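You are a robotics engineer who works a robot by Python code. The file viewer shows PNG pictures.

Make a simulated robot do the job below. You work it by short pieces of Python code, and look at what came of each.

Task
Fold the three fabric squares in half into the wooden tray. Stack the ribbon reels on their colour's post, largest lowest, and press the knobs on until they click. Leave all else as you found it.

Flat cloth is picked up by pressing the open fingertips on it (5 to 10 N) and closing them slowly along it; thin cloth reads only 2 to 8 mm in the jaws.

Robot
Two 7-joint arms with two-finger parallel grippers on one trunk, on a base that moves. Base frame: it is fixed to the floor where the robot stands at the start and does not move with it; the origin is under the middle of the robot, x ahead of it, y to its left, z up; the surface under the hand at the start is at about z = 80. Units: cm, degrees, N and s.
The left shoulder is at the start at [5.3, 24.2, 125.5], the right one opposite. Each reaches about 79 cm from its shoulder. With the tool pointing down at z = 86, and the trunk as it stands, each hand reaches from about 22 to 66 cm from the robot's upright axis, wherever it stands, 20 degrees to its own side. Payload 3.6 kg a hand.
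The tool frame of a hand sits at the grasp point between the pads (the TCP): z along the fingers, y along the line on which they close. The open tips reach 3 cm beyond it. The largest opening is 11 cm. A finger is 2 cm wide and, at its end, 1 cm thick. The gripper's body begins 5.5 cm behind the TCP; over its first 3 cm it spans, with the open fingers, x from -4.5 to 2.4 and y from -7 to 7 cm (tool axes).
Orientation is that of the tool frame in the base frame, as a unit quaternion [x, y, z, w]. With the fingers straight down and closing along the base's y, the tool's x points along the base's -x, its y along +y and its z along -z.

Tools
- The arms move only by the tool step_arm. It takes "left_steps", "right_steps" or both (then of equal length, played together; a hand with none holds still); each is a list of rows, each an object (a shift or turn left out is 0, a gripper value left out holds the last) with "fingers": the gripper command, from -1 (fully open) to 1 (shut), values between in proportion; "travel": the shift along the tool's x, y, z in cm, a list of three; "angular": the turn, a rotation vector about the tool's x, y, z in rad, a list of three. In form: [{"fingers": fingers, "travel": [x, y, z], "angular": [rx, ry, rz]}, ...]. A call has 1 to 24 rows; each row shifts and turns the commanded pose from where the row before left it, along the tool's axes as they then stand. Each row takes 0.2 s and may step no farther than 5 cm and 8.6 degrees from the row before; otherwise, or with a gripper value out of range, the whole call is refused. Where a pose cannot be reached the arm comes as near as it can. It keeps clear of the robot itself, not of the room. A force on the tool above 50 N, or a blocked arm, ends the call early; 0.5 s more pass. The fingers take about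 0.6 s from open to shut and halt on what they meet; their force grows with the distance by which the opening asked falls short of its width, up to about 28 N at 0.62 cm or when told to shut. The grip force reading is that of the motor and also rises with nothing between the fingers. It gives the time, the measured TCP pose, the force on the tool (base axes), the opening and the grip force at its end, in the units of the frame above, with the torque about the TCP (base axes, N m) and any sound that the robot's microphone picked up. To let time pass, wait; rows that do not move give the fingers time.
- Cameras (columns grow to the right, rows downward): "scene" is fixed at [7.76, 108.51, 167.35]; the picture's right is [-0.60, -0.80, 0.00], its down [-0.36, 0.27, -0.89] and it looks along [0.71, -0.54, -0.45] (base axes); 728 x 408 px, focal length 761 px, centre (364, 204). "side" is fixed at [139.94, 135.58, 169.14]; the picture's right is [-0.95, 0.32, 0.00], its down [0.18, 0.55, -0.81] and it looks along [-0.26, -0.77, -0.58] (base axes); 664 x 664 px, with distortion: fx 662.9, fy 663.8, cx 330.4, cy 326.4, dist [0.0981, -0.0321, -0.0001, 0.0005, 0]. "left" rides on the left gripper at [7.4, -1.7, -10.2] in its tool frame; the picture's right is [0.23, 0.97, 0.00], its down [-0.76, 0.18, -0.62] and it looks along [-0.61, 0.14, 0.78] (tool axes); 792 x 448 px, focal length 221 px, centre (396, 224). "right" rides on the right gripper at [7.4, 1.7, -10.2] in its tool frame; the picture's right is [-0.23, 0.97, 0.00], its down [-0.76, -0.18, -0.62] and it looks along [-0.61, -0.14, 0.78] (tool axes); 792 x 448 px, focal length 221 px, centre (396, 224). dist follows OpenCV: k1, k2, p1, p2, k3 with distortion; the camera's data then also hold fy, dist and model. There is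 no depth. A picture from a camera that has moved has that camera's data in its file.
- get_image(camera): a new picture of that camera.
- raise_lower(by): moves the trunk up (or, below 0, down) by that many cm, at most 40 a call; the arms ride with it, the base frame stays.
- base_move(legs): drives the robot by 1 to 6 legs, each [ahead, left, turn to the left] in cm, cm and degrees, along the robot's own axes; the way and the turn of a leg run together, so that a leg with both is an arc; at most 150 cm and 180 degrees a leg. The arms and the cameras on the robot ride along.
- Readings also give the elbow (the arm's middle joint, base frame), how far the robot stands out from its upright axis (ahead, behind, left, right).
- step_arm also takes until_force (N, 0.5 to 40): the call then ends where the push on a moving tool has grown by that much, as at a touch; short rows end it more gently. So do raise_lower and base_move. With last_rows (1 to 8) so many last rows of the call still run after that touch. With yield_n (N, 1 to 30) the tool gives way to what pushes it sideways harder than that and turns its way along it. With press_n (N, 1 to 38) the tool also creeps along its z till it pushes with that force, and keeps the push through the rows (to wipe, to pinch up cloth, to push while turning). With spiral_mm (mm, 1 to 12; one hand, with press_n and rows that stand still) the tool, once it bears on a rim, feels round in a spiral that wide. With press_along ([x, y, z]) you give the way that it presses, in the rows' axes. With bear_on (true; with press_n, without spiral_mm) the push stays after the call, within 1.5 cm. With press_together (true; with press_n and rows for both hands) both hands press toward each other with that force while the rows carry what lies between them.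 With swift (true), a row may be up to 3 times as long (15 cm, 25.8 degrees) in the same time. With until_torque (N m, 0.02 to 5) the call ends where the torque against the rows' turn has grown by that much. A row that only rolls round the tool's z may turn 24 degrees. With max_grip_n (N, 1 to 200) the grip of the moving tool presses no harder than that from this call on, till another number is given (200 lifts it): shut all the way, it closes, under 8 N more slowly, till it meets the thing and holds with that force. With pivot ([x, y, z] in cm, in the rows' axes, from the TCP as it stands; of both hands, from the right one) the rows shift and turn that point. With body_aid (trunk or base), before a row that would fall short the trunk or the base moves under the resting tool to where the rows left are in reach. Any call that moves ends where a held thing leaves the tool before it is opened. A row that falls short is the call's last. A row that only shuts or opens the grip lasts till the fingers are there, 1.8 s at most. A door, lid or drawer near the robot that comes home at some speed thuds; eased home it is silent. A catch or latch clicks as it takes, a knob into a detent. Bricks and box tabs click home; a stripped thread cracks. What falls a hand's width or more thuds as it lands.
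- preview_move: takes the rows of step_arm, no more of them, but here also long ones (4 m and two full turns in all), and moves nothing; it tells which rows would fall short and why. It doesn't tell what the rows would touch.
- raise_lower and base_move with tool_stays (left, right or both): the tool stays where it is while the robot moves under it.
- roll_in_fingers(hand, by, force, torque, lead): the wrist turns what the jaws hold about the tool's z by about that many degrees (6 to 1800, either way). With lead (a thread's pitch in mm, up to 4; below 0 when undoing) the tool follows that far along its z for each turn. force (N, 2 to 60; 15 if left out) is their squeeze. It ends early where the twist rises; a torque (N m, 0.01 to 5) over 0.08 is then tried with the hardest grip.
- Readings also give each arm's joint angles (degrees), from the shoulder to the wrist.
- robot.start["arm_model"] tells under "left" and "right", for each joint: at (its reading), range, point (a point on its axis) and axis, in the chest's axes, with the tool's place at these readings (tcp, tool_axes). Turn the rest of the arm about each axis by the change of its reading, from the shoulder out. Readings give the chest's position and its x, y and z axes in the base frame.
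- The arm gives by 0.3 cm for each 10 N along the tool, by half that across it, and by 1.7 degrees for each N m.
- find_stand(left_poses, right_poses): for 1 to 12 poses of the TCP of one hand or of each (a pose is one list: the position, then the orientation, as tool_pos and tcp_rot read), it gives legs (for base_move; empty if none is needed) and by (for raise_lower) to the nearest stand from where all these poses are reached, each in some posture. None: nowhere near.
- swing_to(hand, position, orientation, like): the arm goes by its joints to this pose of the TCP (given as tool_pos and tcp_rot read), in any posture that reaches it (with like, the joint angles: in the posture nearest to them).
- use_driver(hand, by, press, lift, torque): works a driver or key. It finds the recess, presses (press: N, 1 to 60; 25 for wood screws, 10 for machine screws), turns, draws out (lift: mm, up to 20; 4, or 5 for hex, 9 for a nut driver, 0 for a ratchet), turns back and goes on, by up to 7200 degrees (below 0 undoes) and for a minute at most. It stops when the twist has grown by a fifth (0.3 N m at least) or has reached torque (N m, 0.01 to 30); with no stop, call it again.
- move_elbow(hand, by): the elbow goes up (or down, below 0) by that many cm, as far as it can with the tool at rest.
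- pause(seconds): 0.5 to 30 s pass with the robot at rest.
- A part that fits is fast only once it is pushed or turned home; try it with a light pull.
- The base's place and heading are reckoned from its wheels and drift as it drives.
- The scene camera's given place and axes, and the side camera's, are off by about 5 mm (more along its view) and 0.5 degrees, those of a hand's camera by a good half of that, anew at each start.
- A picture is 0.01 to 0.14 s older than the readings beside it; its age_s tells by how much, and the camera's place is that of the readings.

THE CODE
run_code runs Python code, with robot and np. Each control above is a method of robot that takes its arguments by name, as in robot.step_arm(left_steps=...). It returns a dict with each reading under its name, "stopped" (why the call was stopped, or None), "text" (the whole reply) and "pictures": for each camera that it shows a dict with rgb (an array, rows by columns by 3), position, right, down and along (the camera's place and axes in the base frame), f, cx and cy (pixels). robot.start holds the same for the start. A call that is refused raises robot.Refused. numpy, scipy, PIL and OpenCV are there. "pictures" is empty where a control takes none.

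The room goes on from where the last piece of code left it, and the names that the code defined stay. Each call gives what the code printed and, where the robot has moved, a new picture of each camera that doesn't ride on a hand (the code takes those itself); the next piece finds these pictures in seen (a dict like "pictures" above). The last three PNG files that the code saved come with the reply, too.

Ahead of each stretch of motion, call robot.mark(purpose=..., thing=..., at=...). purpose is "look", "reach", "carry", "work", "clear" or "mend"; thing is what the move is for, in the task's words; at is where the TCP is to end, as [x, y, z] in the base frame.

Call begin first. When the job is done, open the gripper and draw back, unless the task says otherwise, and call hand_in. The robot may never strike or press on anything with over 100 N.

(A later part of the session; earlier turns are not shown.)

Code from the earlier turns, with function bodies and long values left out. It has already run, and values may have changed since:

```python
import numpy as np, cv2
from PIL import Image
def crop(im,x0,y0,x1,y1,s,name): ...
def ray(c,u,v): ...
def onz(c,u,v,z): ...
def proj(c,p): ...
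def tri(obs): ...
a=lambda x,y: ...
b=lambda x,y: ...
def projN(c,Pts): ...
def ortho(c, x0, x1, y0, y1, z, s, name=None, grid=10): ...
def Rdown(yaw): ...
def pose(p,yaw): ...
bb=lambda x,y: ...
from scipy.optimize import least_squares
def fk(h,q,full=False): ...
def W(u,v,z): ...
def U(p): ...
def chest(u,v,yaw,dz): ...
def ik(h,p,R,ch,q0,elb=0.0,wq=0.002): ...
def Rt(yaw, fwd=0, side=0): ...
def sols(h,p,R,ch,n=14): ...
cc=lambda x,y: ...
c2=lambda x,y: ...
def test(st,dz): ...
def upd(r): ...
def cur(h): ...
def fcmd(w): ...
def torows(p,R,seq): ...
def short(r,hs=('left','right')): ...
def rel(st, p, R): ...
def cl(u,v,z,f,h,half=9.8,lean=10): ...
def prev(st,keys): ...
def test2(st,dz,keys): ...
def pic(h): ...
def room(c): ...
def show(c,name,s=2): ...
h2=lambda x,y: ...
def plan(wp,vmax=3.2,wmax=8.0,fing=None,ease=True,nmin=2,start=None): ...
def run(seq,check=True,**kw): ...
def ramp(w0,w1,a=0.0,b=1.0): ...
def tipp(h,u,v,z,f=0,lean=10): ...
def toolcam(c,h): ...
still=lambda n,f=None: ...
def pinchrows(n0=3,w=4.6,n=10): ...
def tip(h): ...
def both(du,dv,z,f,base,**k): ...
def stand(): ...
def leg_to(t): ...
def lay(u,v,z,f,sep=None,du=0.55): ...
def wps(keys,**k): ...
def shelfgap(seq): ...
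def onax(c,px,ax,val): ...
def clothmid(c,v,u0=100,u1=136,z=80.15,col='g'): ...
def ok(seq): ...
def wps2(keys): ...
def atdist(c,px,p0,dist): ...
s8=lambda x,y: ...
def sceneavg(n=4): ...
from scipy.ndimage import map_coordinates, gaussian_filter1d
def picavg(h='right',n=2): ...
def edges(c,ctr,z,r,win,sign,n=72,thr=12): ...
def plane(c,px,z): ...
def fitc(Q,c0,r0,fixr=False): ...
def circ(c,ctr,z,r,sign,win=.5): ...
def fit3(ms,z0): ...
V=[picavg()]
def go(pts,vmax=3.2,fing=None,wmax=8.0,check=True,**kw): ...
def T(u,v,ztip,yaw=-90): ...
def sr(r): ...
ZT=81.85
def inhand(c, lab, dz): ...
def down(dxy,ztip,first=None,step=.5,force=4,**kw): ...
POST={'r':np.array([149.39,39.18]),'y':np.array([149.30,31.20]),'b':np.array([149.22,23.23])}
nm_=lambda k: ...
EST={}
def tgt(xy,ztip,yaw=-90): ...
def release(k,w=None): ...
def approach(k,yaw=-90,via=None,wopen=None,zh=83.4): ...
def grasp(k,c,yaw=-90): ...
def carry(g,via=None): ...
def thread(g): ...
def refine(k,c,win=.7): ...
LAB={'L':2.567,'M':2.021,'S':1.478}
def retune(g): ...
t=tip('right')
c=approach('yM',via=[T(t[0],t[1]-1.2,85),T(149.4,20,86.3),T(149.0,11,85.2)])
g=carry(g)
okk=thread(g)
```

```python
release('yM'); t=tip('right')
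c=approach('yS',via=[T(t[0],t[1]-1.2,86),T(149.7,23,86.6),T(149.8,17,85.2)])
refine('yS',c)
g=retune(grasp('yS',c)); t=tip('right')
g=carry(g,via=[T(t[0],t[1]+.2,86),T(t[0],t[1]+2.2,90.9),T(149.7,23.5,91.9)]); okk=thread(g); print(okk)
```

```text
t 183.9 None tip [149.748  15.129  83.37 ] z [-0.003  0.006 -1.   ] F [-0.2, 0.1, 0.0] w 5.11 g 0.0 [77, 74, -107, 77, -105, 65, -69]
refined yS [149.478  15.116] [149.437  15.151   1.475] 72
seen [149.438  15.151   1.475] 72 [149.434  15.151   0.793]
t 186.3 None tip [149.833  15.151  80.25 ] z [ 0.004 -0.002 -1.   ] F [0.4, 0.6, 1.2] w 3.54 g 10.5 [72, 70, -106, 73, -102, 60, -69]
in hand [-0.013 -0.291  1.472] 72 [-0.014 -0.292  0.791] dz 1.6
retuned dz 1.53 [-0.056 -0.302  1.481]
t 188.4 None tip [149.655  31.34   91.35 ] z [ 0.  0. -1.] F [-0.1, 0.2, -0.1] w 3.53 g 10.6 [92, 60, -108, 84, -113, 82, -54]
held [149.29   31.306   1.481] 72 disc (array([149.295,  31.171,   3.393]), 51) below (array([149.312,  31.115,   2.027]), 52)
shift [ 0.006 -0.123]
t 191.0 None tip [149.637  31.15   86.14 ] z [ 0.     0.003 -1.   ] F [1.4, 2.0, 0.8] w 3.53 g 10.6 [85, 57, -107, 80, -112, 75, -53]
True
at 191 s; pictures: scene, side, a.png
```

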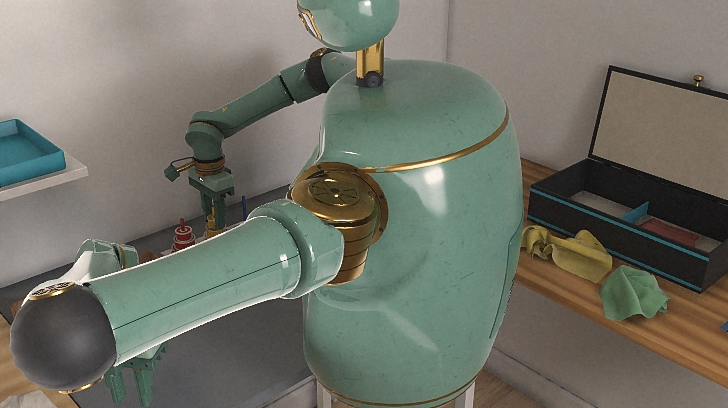

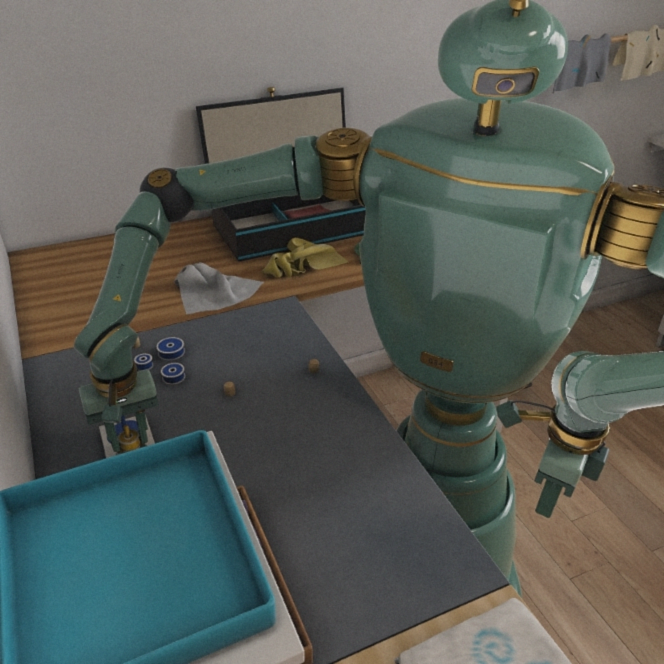

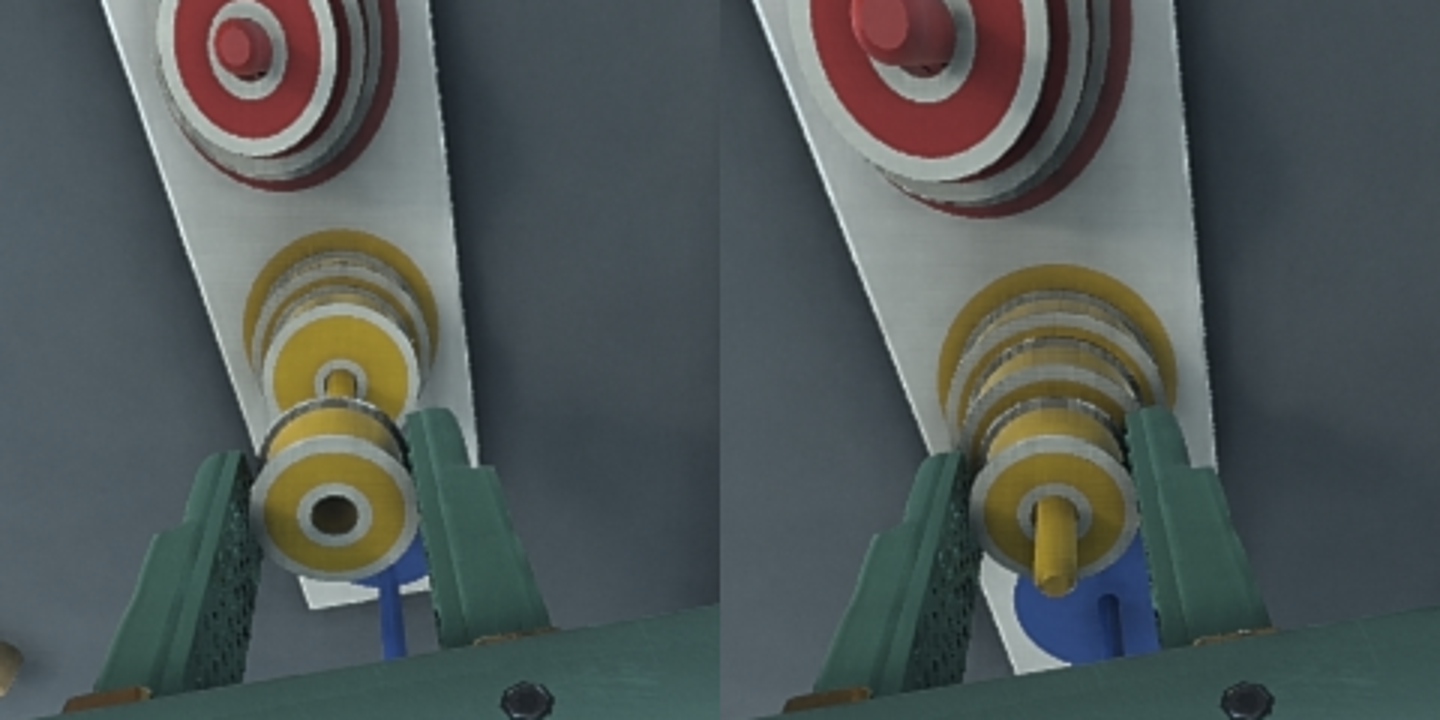

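```python
release('yS'); t=tip('right')
c=approach('bL',yaw=-112,via=[T(t[0],t[1]-.8,89),T(t[0]-.6,t[1]-4,91.5),T(144,17,91.2,-100),T(137.3,3.5,86.8,-111)]); show(c,'b.png',1)
refine('bL',c); refine('bS',c); refine('bM',c)
g=retune(grasp('bL',c,yaw=-112)); g['yaw']=-112; g=carry(g); okk=thread(g); print(okk)
```

```text
t 194.6 None tip [135.996   0.14   83.47 ] z [-0.003  0.001 -1.   ] F [-0.3, 0.0, 0.0] w 7.32 g 0.0 [88, 106, -125, 100, -112, 57, -52]
refined bL [135.588   0.283] [135.687   0.326   2.575] 72
refined bS [141.964   2.634] [142.01    2.678   1.477] 72
refined bM [137.195   9.007] [137.329   9.033   2.035] 49
seen [135.687   0.327   2.575] 72 [135.687   0.321   0.802]
t 197.6 None tip [136.03    0.252  80.37 ] z [-0.002 -0.001 -1.   ] F [1.1, -2.1, 4.6] w 5.73 g 9.6 [83, 100, -128, 96, -106, 47, -48]
in hand [-0.036 -0.303  2.572] 72 [-0.035 -0.298  0.799] dz 1.48
retuned dz 1.5 [-0.023 -0.299  2.568]
t 200.5 None tip [149.479  23.337  91.24 ] z [ 0.001  0.001 -1.   ] F [-0.3, -0.1, -0.3] w 5.73 g 10.3 [86, 72, -100, 88, -117, 84, -62]
held [149.133  23.321   2.564] 72 disc (array([149.267,  23.21 ,   3.369]), 46) below None
shift [ 0.115 -0.103]
t 205.0 None tip [149.618  23.157  82.16 ] z [ 0.     0.003 -1.   ] F [-0.2, 0.0, -0.2] w 5.73 g 10.1 [74, 65, -100, 78, -112, 69, -60]
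True
at 205 s; pictures: scene, side, b.png, a.png
```

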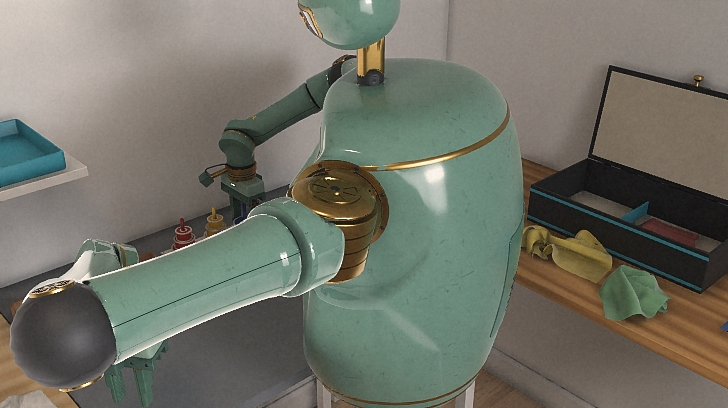

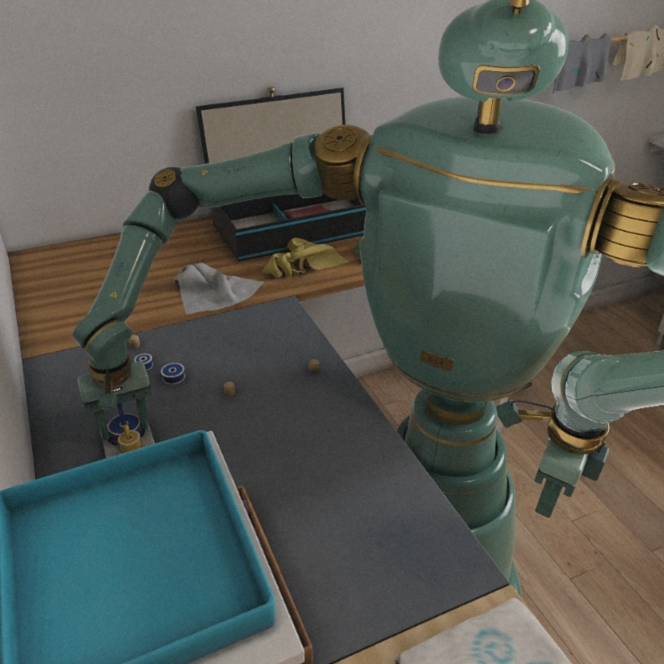

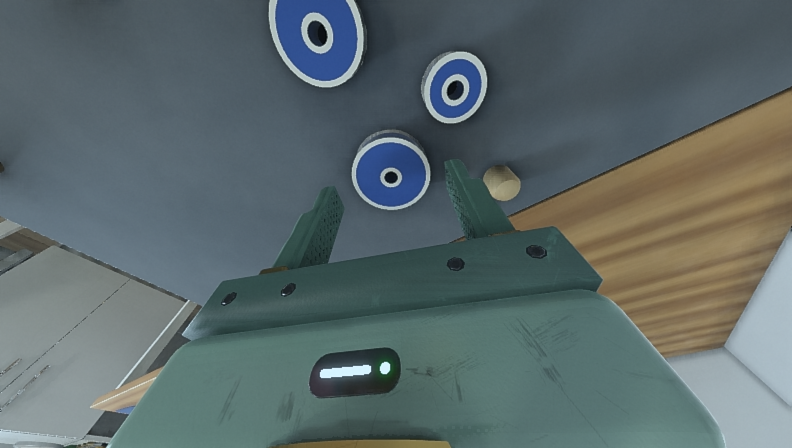

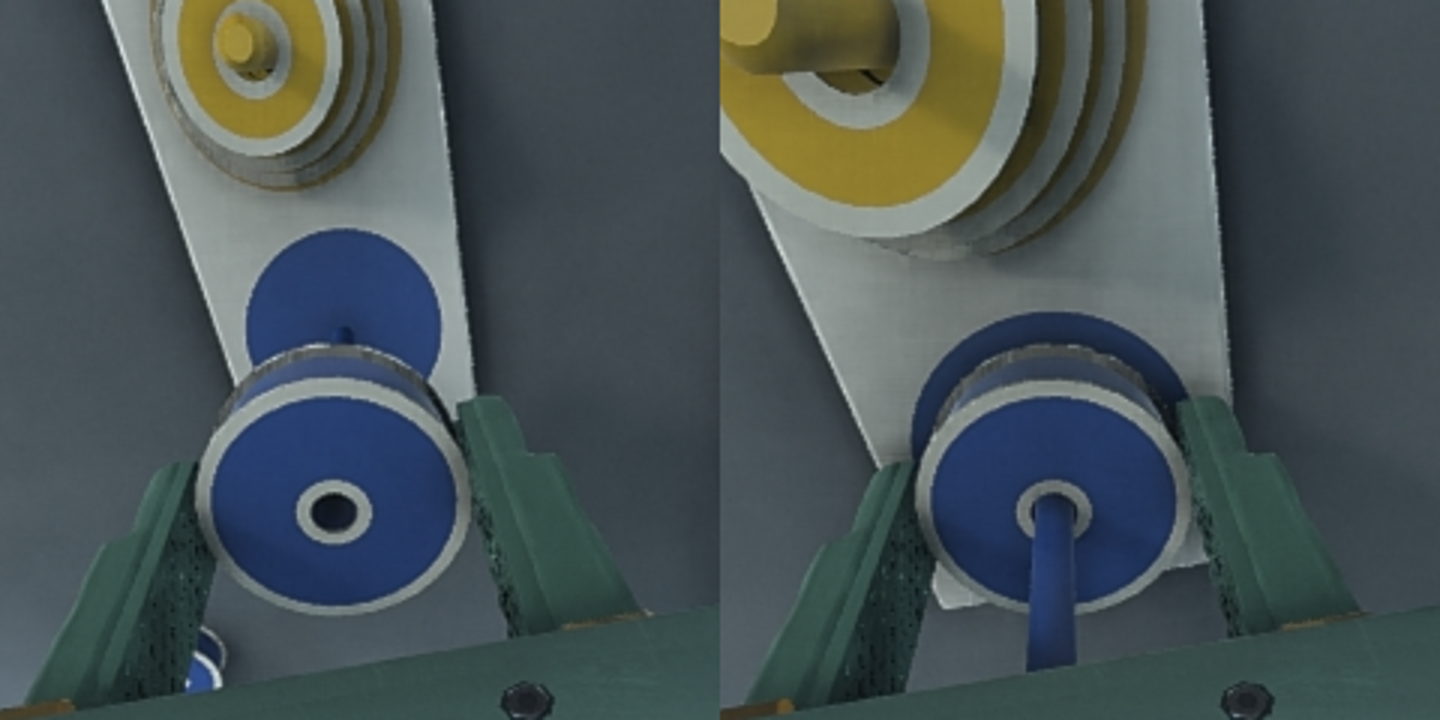

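```python
POST['b']=np.array([149.25,23.25])
release('bL'); t=tip('right')
c=approach('bM',via=[T(t[0],t[1]-3.2,85),T(146.5,14.8,86.3),T(140,10,85.4)])
refine('bM',c)
g=retune(grasp('bM',c)); g=carry(g); okk=thread(g); print(okk)
```

```text
t 207.6 None tip [137.644   8.983  83.37 ] z [ 0.001 -0.007 -1.   ] F [-0.3, 0.1, 0.0] w 6.43 g 0.1 [67, 95, -104, 106, -117, 57, -55]
refined bM [137.329   9.033] [137.168   8.975   2.023] 72
seen [137.169   8.975   2.023] 72 [137.175   8.978   0.799]
t 210.4 None tip [137.534   8.931  80.31 ] z [-0.003  0.006 -1.   ] F [-0.8, -0.2, 1.1] w 4.61 g 10.3 [64, 91, -107, 102, -115, 51, -52]
in hand [ 0.058 -0.323  2.025] 72 [ 0.056 -0.322  0.799] dz 1.54
retuned dz 1.56 [ 0.069 -0.32   2.022]
t 212.8 None tip [149.56   23.251  91.37 ] z [ 0.004 -0.002 -1.   ] F [-0.4, 0.1, -0.1] w 4.61 g 10.7 [80, 72, -93, 88, -120, 86, -63]
held [149.228  23.332   2.019] 72 disc (array([149.249,  23.177,   3.395]), 46) below (array([149.267,  23.14 ,   2.564]), 49)
shift [ 0.022 -0.125]
t 216.3 None tip [149.572  23.124  84.11 ] z [ 0.006 -0.    -1.   ] F [1.0, 0.5, 0.3] w 4.61 g 11.1 [71, 67, -93, 81, -117, 75, -60]
True
at 216 s; pictures: scene, side, a.png
```

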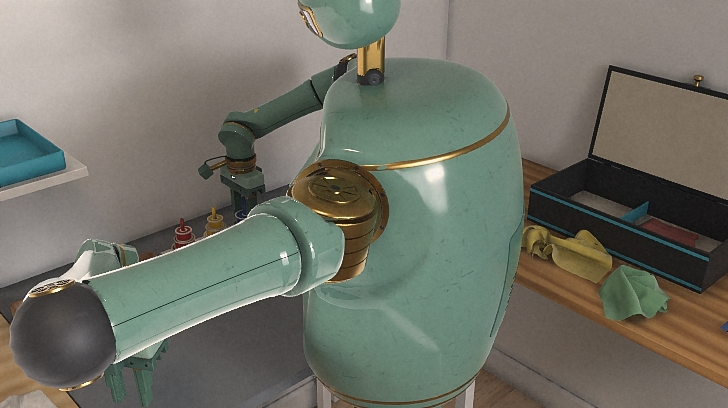

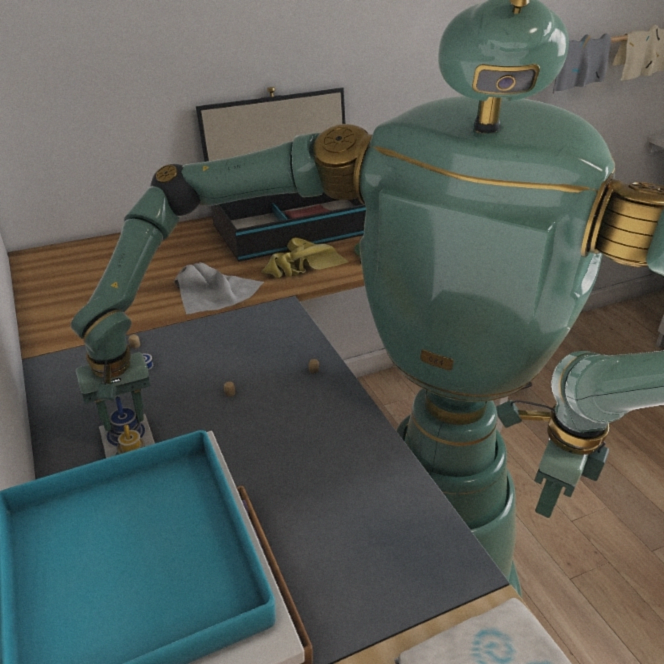

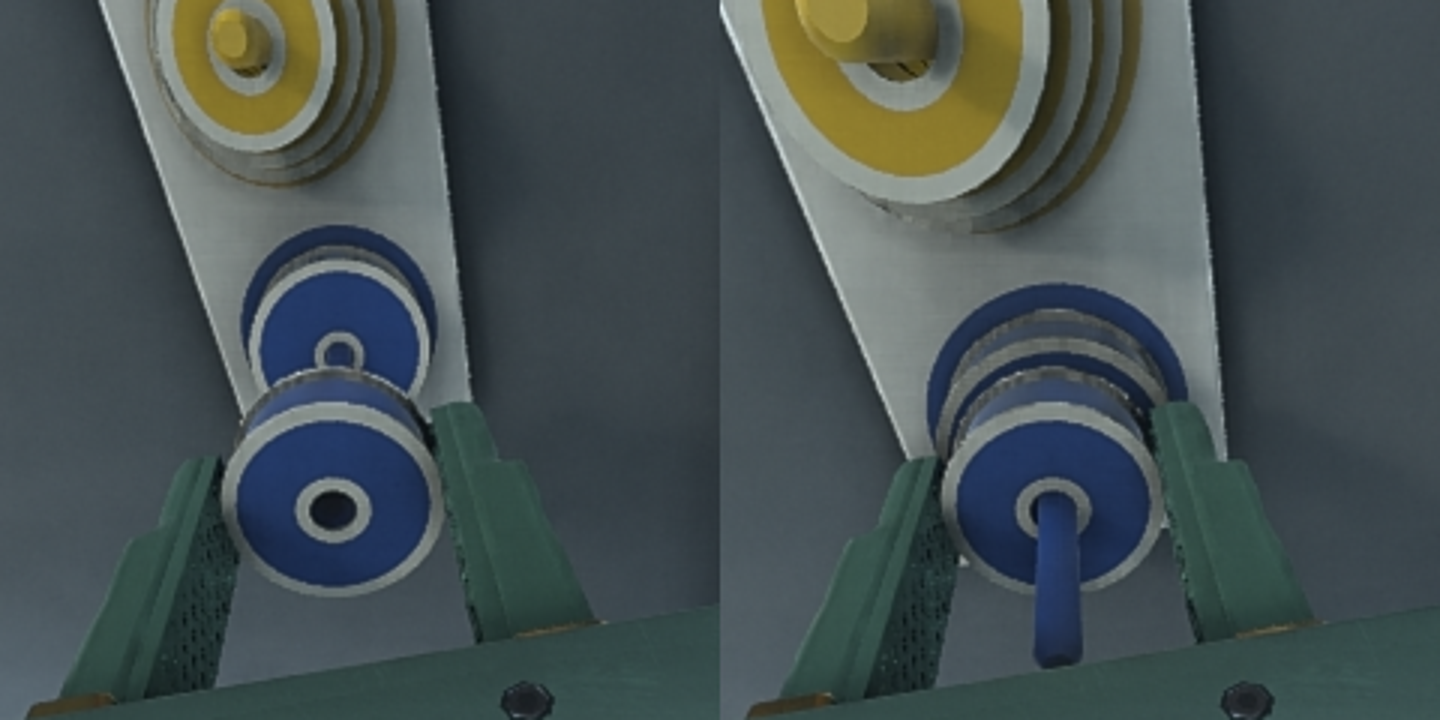

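```python
POST['b']=np.array([149.29,23.27])
release('bM'); t=tip('right')
c=approach('bS',via=[T(t[0],t[1]-3.2,86),T(147,12.5,86.8),T(143.3,4.6,85.4)]); CB=c; show(c,'b.png',2)
refine('bS',c)
g=retune(grasp('bS',c)); CB2=g['c']; g=carry(g); okk=thread(g); print(okk); HB=g['ch']
```

```text
t 218.9 None tip [142.34    2.622  83.34 ] z [ 0.     0.003 -1.   ] F [-0.2, 0.1, 0.1] w 5.38 g 0.1 [60, 94, -98, 89, -101, 55, -76]
refined bS [142.01    2.678] [141.88    2.648   1.477] 72
seen [141.879   2.647   1.477] 72 [141.879   2.646   0.797]
t 221.3 None tip [142.249   2.702  80.38 ] z [-0.003  0.    -1.   ] F [-0.2, 0.0, -0.1] w 3.51 g 10.6 [58, 90, -100, 85, -98, 50, -74]
in hand [-0.076 -0.372  1.483] 72 [-0.081 -0.373  0.798] dz 1.47
retuned dz 1.5 [-0.061 -0.368  1.479]
t 223.7 None tip [149.571  23.396  91.35 ] z [-0.    -0.003 -1.   ] F [-0.2, -0.1, -0.1] w 3.51 g 10.0 [75, 71, -86, 88, -122, 89, -64]
held [149.231  23.346   1.479] 72 disc (array([149.266,  23.18 ,   3.393]), 47) below (array([149.208,  23.145,   2.028]), 51)
shift [ 0.044 -0.13 ]
t 226.3 None tip [149.647  23.226  86.17 ] z [-0.003  0.    -1.   ] F [-0.3, 0.0, 0.0] w 3.51 g 10.3 [69, 68, -87, 82, -120, 80, -63]
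True
at 226 s; pictures: scene, side, b.png, a.png
```

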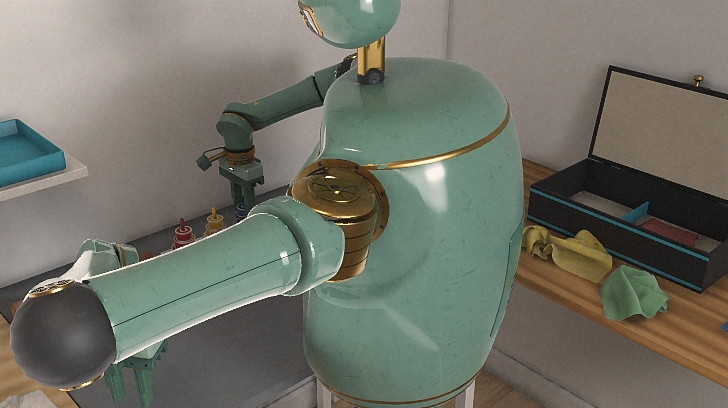

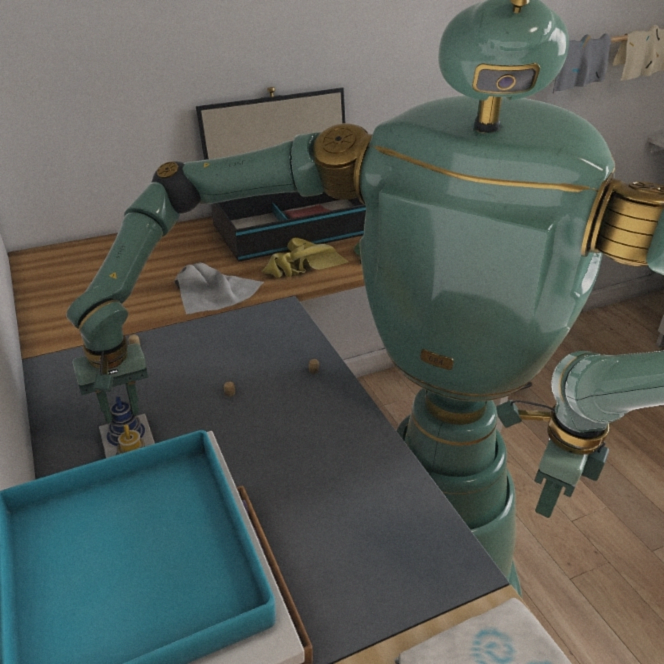

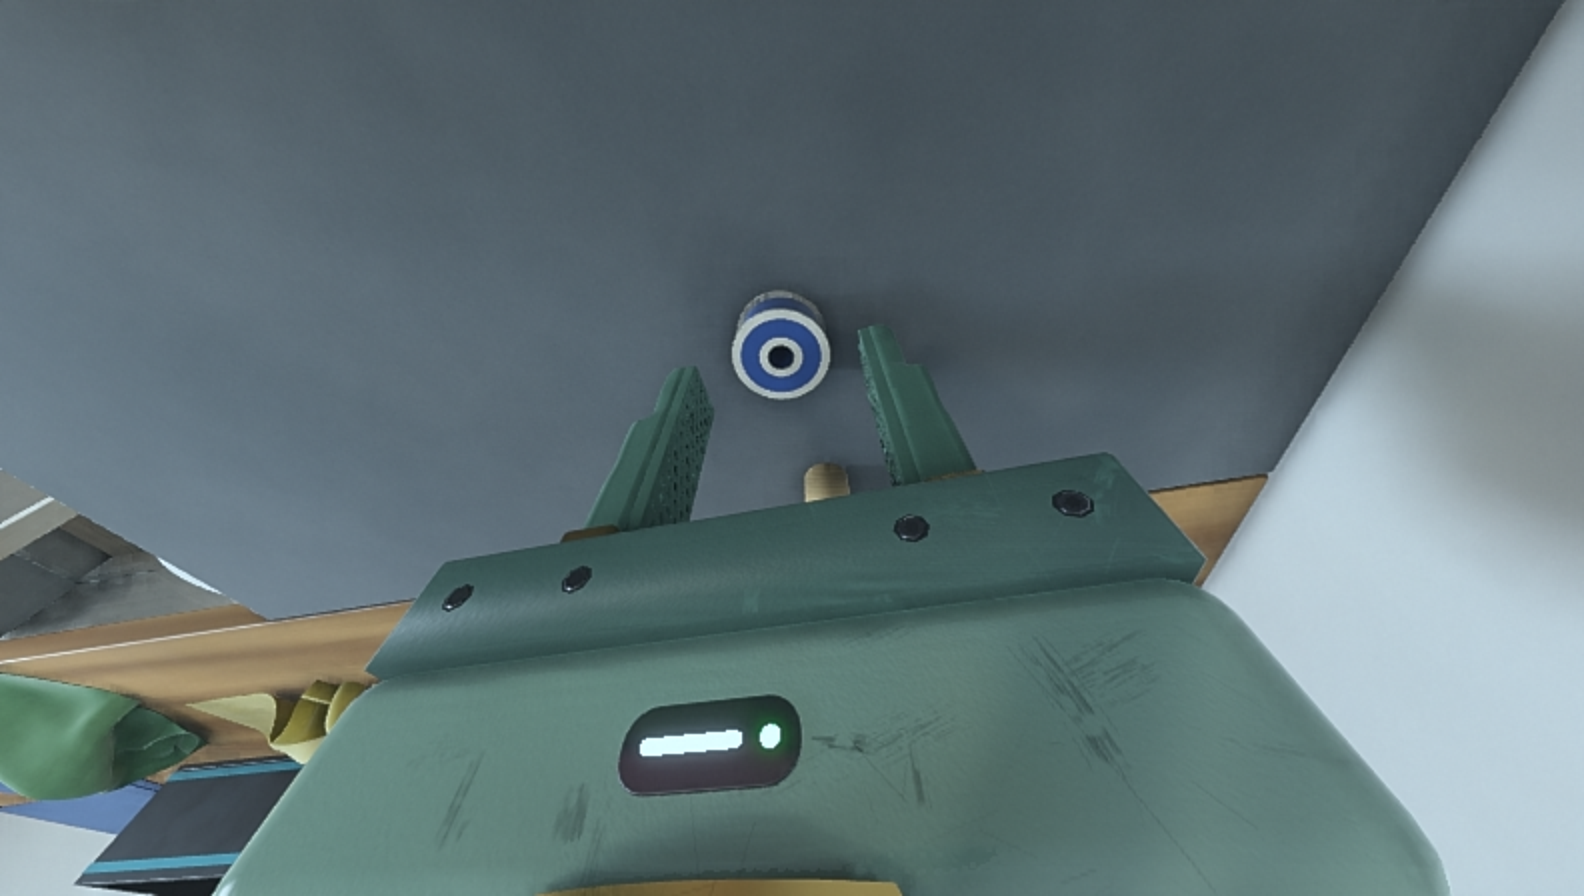

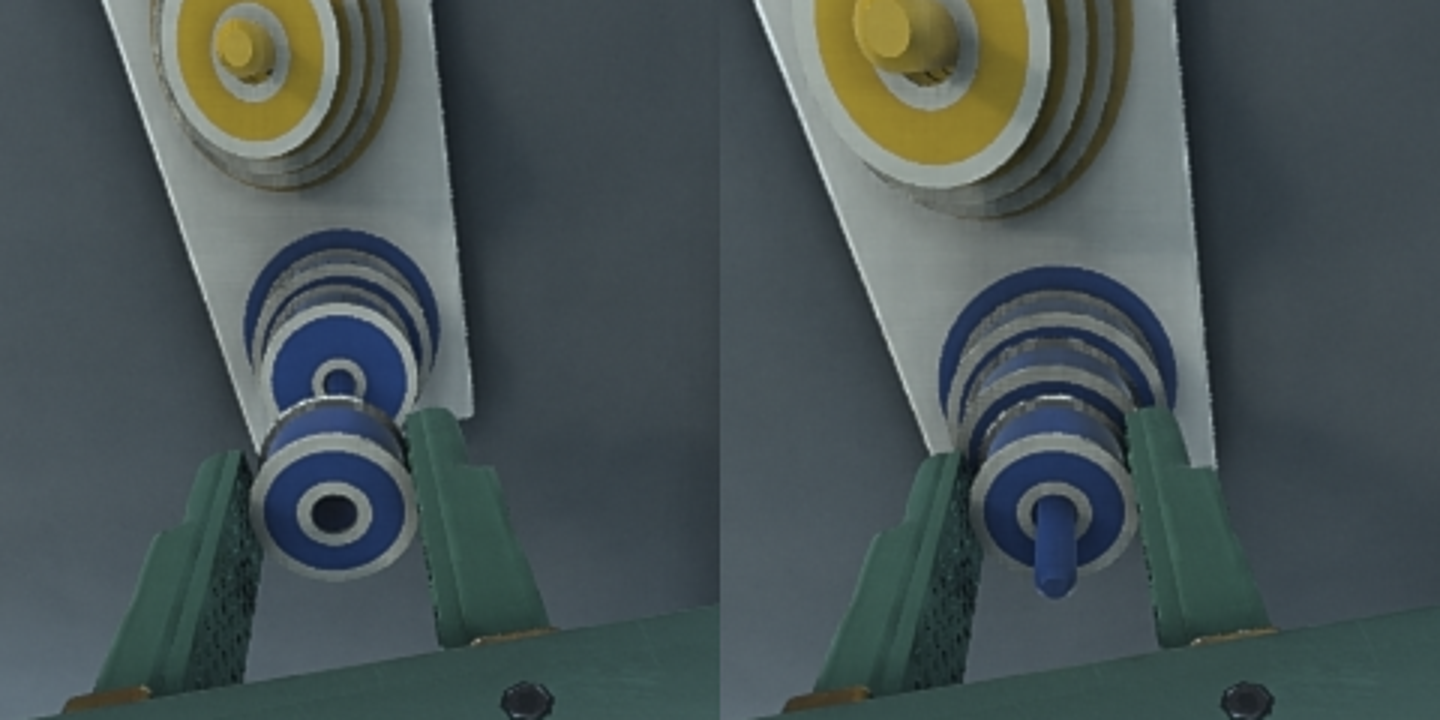

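```python
release('bS'); t=tip('right')
robot.mark(purpose='reach',thing='knob for the red post',at=W(142.4,-5.4,83.4).tolist())
r=go([T(t[0],t[1]-3.2,87.5),T(146.8,8,87.6),T(143.2,-3,85.6),tgt((142.1,-5.4),84)],vmax=3.4,fing=ramp(4.8,3.8,.3,.7)); sr(r)
K1=picavg(n=3)
def zoom(c,p,half=30,s=14):
    x,y=proj(c,p); x=int(x);y=int(y); im=np.clip(c['f32'],0,255).astype('u1')[y-half:y+half,x-half:x+half]
    return np.array(Image.fromarray(im).resize((2*half*s,2*half*s),Image.BICUBIC)),(x-half,y-half)
z1,o1=zoom(K1,[142.1,-5.4,81.2]); z2,o2=zoom(V[0],[128.3,18.8,81.2]); print(o1,o2)
Image.fromarray(np.hstack([z1,z2])).save('a.png')
```

```text
t 229.6 None tip [142.405  -5.35   83.9  ] z [-0.003  0.006 -1.   ] F [-0.2, 0.0, 0.0] w 3.92 g 0.1 [54, 96, -97, 78, -85, 52, -95]
(362, 142) (329, 201)
at 230 s; pictures: scene, side, a.png
```

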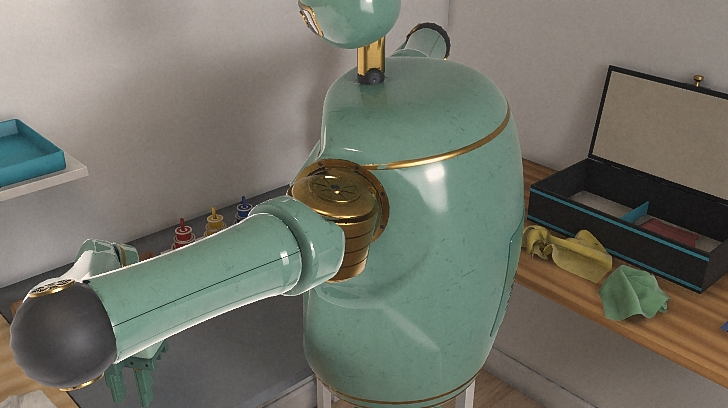

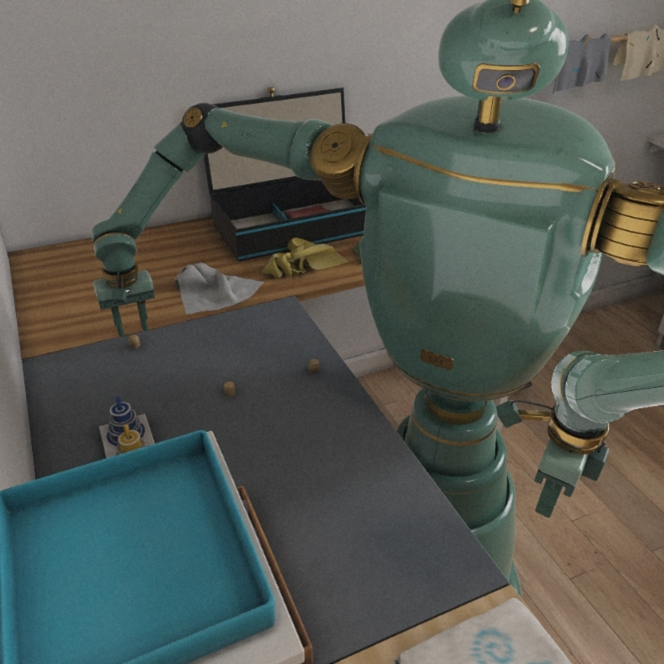

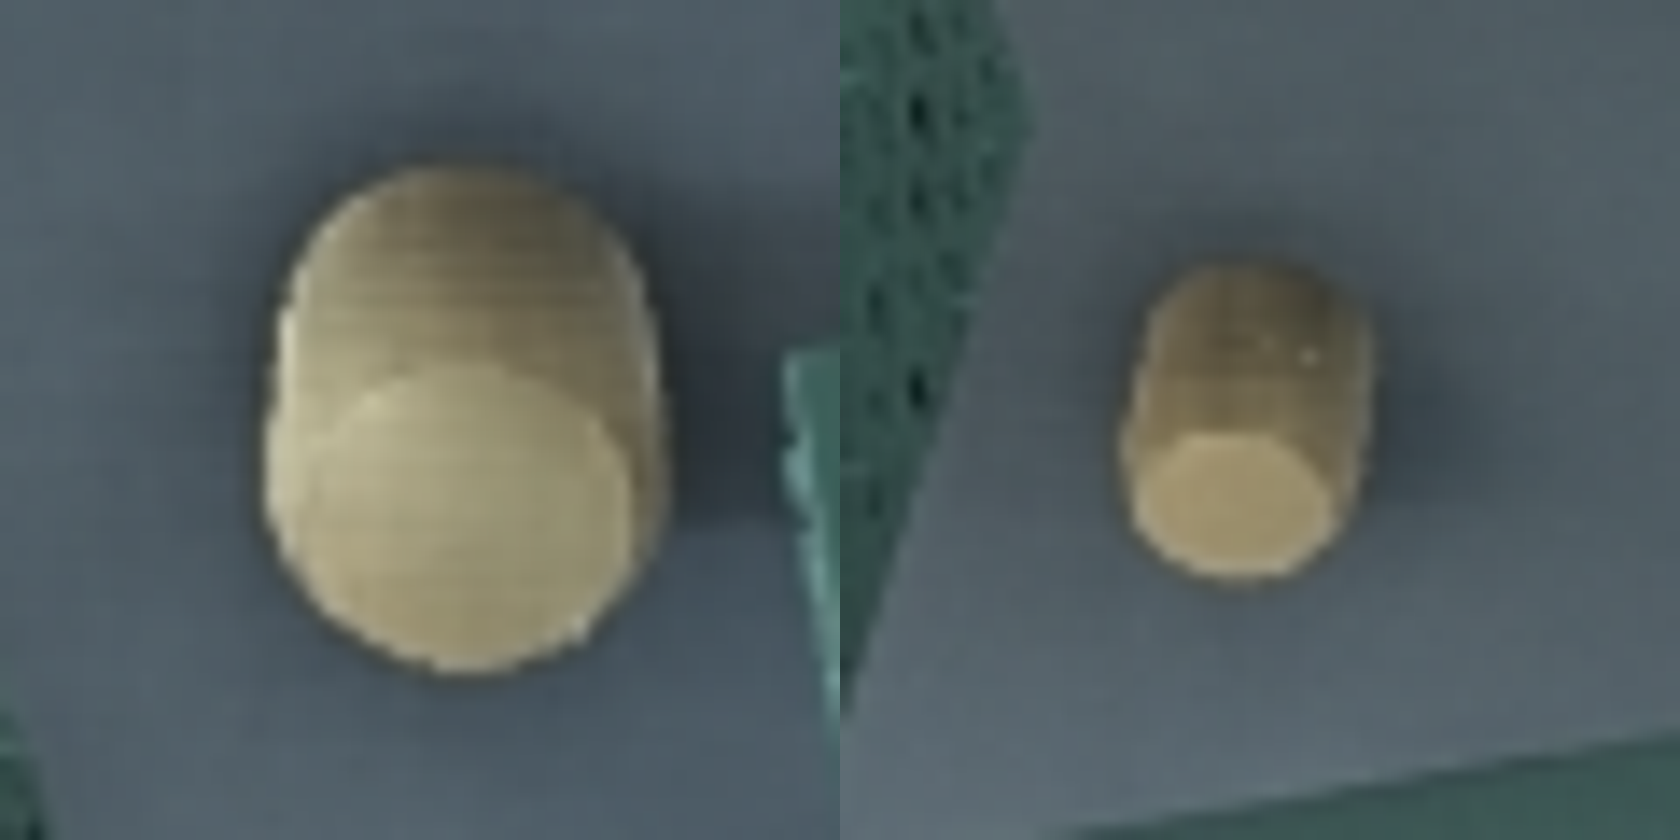

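```python
from scipy.spatial import ConvexHull
AN=np.linspace(0,2*np.pi,60,endpoint=False)
def khull(c,x,sh,up=1):   # x: u,v,z0 ; sh: r0,h1,r1,h2
    Pp=np.concatenate([np.stack([x[0]+r_*np.cos(AN),x[1]+r_*np.sin(AN),np.full_like(AN,x[2]+up*z)],-1) for r_,z in((sh[0],0),(sh[0],sh[1]),(sh[2],sh[3]))])
    return ConvexHull(np.stack(projN(c,Pp),-1))
def kedges(c,x,sh,up=1,win=5):
    H=khull(c,x,sh,up); pts=H.points[H.vertices]; ctr=pts.mean(0); im=c['f32'][...,0]-.55*c['f32'][...,2]-.15*c['f32'][...,1]; out=[]
    for a_ in np.linspace(0,2*np.pi,80,endpoint=False):
        d=np.array([np.cos(a_),np.sin(a_)]); den=H.equations[:,:2]@d; tt=np.where(den>1e-9,-(H.equations[:,:2]@ctr+H.equations[:,2])/np.maximum(den,1e-9),1e9); j=tt.argmin()
        p=ctr+tt[j]*d; n=H.equations[j,:2]; s=np.arange(-win-1,win+1,.1)
        pr_=map_coordinates(im,[p[1]+s*n[1]-.5,p[0]+s*n[0]-.5],order=1); gq=-gaussian_filter1d(pr_,5,order=1)[10:-10]; i=gq.argmax()
        if 0<i<len(gq)-1 and gq[i]*10>4: out.append(p+s[i+10]*n)
    return np.array(out)
def kres(c,px,x,sh,up=1):
    H=khull(c,x,sh,up); return (px@H.equations[:,:2].T+H.equations[:,2]).max(1)
def kfit(cs,x,sh,free='uv',up=1,wins=(6,3,2)):
    full=np.r_[x,sh].astype(float); idx=['uvzrsth'.index(ch) for ch in free]
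    for w in wins:
        E=[kedges(c,full[:3],full[3:],up,w) for c in cs]
        def f(y):
            z=full.copy(); z[idx]=y; return np.concatenate([kres(c,px,z[:3],z[3:],up) for c,px in zip(cs,E)])
        s=least_squares(f,full[idx],loss='cauchy',f_scale=.3,diff_step=None); full[idx]=s.x; e=f(s.x)
    return full,int((np.abs(e)<.6).sum()),float(e[np.abs(e)<.6].std())
SH=[1.0,2.0,.8,2.6]
f1=kfit([K1],[142.1,-5.4,79.85],SH,'uvrsth'); print(f1)
r=go([tgt(f1[0][:2],80.45)],vmax=1.8); sr(r); K2=picavg(n=3)
f2=kfit([K1,K2],f1[0][:3],f1[0][3:],'uvrsth'); print(f2)
f3=kfit([K1,K2],f1[0][:3],f1[0][3:],'uvzrsth'); print(f3)
for cc_ in (K1,K2): print(kfit([cc_],f2[0][:3],f2[0][3:],'uv'))
def overlay(c,full,up=1,s=12,half=35):
    z,o=zoom(c,[full[0],full[1],full[2]+up*1.2],half,s); H=khull(c,full[:3],full[3:],up)
    cv2.polylines(z,[((H.points[H.vertices]-o)*s).astype(np.int32)],True,(255,0,0),1)
    q=np.stack(projN(c,np.stack([full[0]+full[5]*np.cos(AN),full[1]+full[5]*np.sin(AN),np.full_like(AN,full[2]+up*full[6])],-1)),-1)
    cv2.polylines(z,[((q-o)*s).astype(np.int32)],True,(0,0,255),1); return z
Image.fromarray(np.hstack([overlay(K1,f2[0]),overlay(K2,f2[0])])).save('a.png')
```

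```text
(array([142.245,  -5.59 ,  79.85 ,   1.115,   1.719,   0.994,   2.075]), 79, 0.14967426153973298)
t 230.7 None tip [142.591  -5.649  80.46 ] z [ 0.004 -0.002 -1.   ] F [0.2, 0.0, 0.2] w 3.92 g 0.1 [52, 91, -100, 72, -79, 46, -97]
(array([142.267,  -5.583,  79.85 ,   1.115,   1.704,   0.971,   2.13 ]), 154, 0.26613407310497567)
(array([142.233,  -5.709,  79.577,   1.13 ,   1.768,   0.959,   2.229]), 152, 0.24151040712716634)
(array([142.245,  -5.589,  79.85 ,   1.115,   1.704,   0.971,   2.13 ]), 79, 0.155055929310108)
(array([142.285,  -5.583,  79.85 ,   1.115,   1.704,   0.971,   2.13 ]), 78, 0.20511170115178562)
at 231 s; pictures: scene, side, a.png
```

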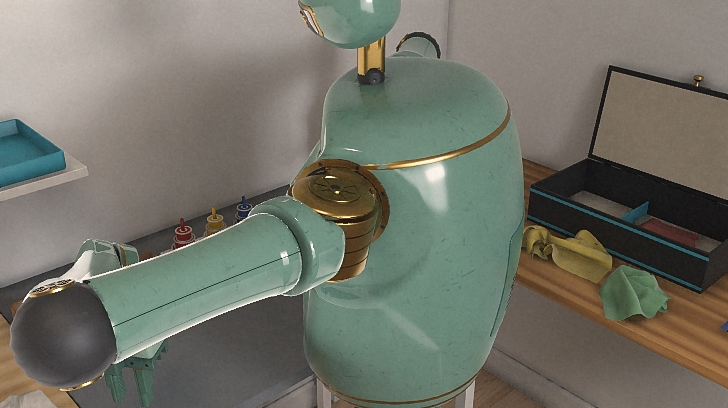

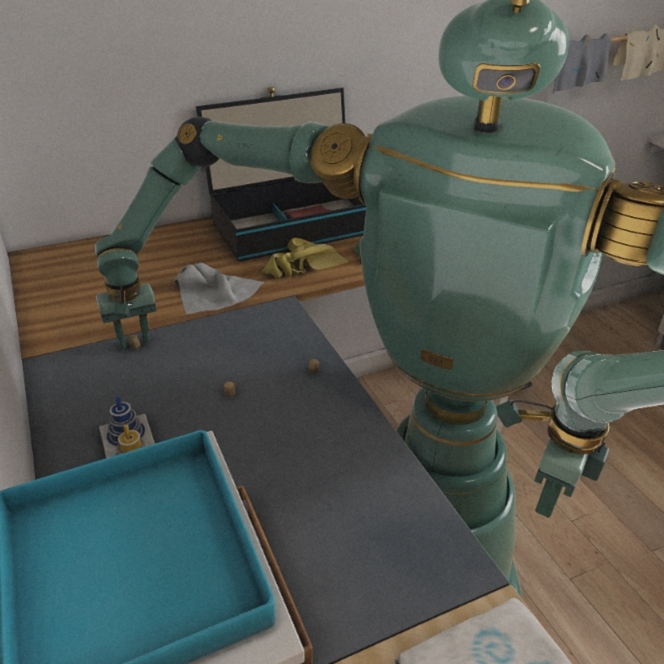

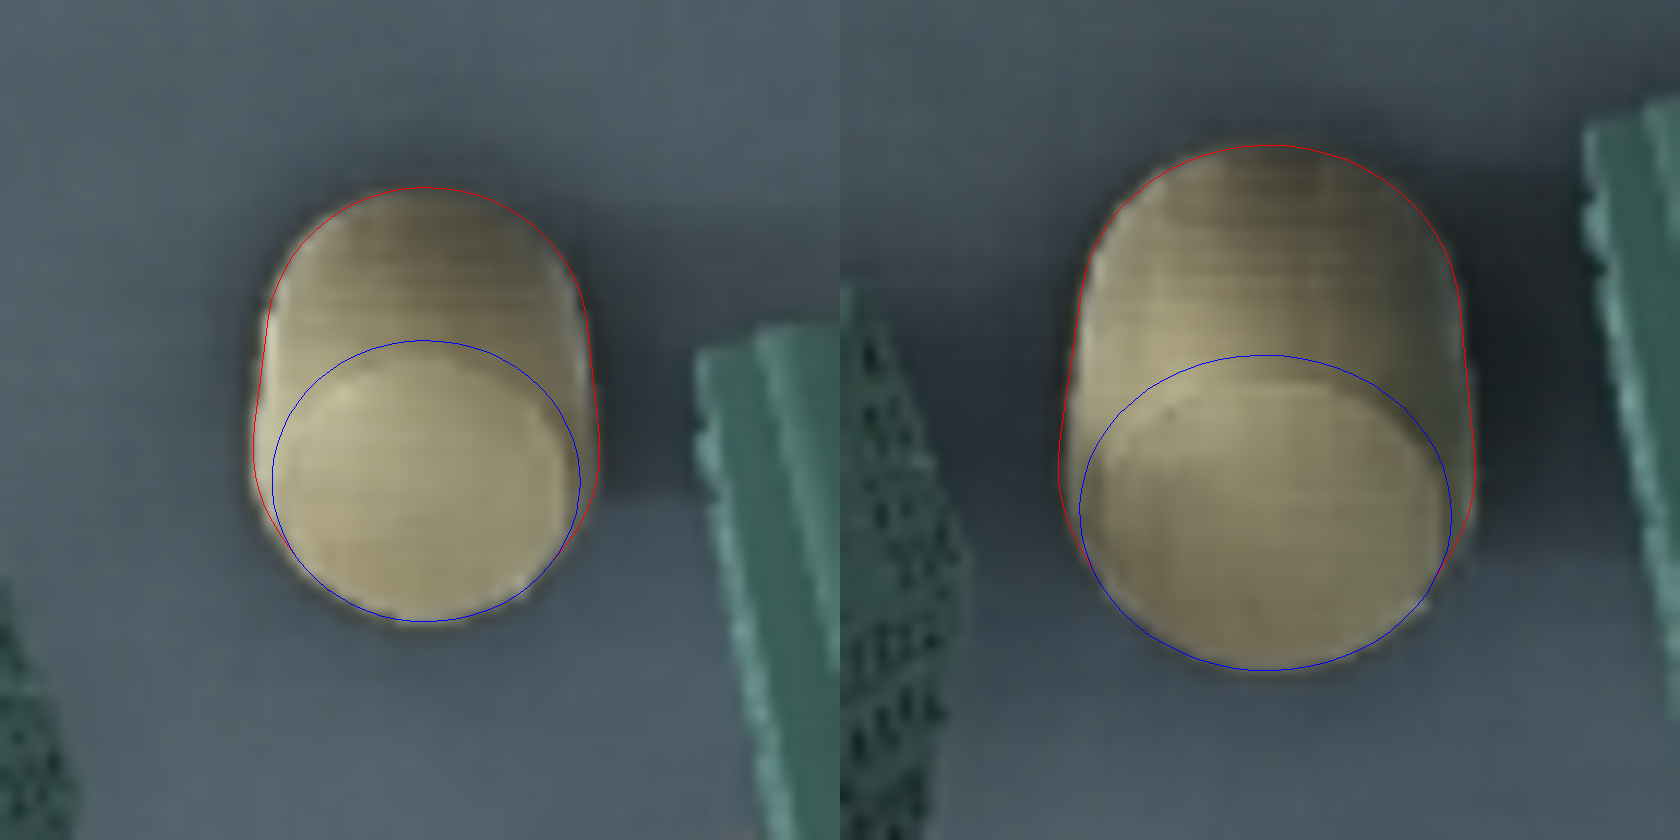

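```python
f2=kfit([K1,K2],[142.26,-5.6,79.78],[1.118,1.75,.89,2.3],'uvrsh'); print(f2); SH=f2[0][3:]
r=upd(robot.step_arm(right_steps=still(1,1.0),max_grip_n=200)); sr(r)
K3=picavg(n=3); Z0=79.78
def kin(c,z0,guess): return kfit([c],[guess[0],guess[1],z0],SH,'uv',wins=(4,2,1.5))
f=kin(K3,Z0,f2[0][:2]); print(f); tp=tip('right'); KOFF=f[0][:3]-tp; print(KOFF)
POST['r']=np.array([149.40,39.19])
robot.mark(purpose='carry',thing='knob for the red post',at=W(149.74,39.2,92.5).tolist())
xy=POST['r']-KOFF[:2]
r=go([T(tp[0]+.3,tp[1]+1.5,85.5),T(144.3,10,92),T(147.5,28,92.8),T(xy[0],xy[1],91.5)],vmax=3.4); sr(r)
K4=picavg(n=3); tp=tip('right'); f4=kin(K4,tp[2]+KOFF[2],tp[:2]+KOFF[:2]); print(f4)
d=circ(K4,POST['r'],81.4,3.37,1,.2); print('disc',d['x'],d['n'])
for r_,sg in((1.478,1),(.8,-1)):
    d=circ(K4,POST['r'],87.4,r_,sg,.2); print('small reel',d and (d['x'],d['n']))
z,o=zoom(K4,[*POST['r'],88.5],45,10)
for zz in (87.4,88.5,89.5):
    q=np.stack(projN(K4,np.stack([POST['r'][0]+.375*np.cos(AN),POST['r'][1]+.375*np.sin(AN),np.full_like(AN,zz)],-1)),-1); cv2.polylines(z,[((q-o)*10).astype(np.int32)],True,(0,255,0),1)
Image.fromarray(z).save('a.png'); Image.fromarray(np.hstack([overlay(K3,f[0]),overlay(K4,f4[0])])).save('b.png')
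```

```text
(array([142.258,  -5.617,  79.78 ,   1.12 ,   1.755,   0.89 ,   2.282]), 153, 0.2601147829142067)
t 231.5 None tip [142.544  -5.615  80.5  ] z [ 0.004 -0.002 -1.   ] F [-0.3, 0.0, -0.1] w 2.09 g 27.5 [52, 91, -100, 73, -79, 46, -96]
(array([142.176,  -5.609,  79.78 ,   1.12 ,   1.755,   0.89 ,   2.282]), 54, 0.2074590939025909)
[-0.368  0.006 -0.72 ]
t 235.5 None tip [149.856  39.213  91.31 ] z [ 0.004 -0.004 -1.   ] F [-0.3, -0.2, 0.1] w 2.09 g 28.0 [76, 48, -82, 75, -131, 97, -57]
(array([149.512,  39.21 ,  90.59 ,   1.12 ,   1.755,   0.89 ,   2.282]), 21, 0.16910614561107823)
disc [149.365  39.16    3.384] 48
small reel (array([149.313,  39.16 ,   1.481]), 49)
small reel (array([149.302,  39.159,   0.799]), 52)
at 235 s; pictures: scene, side, a.png, b.png
```

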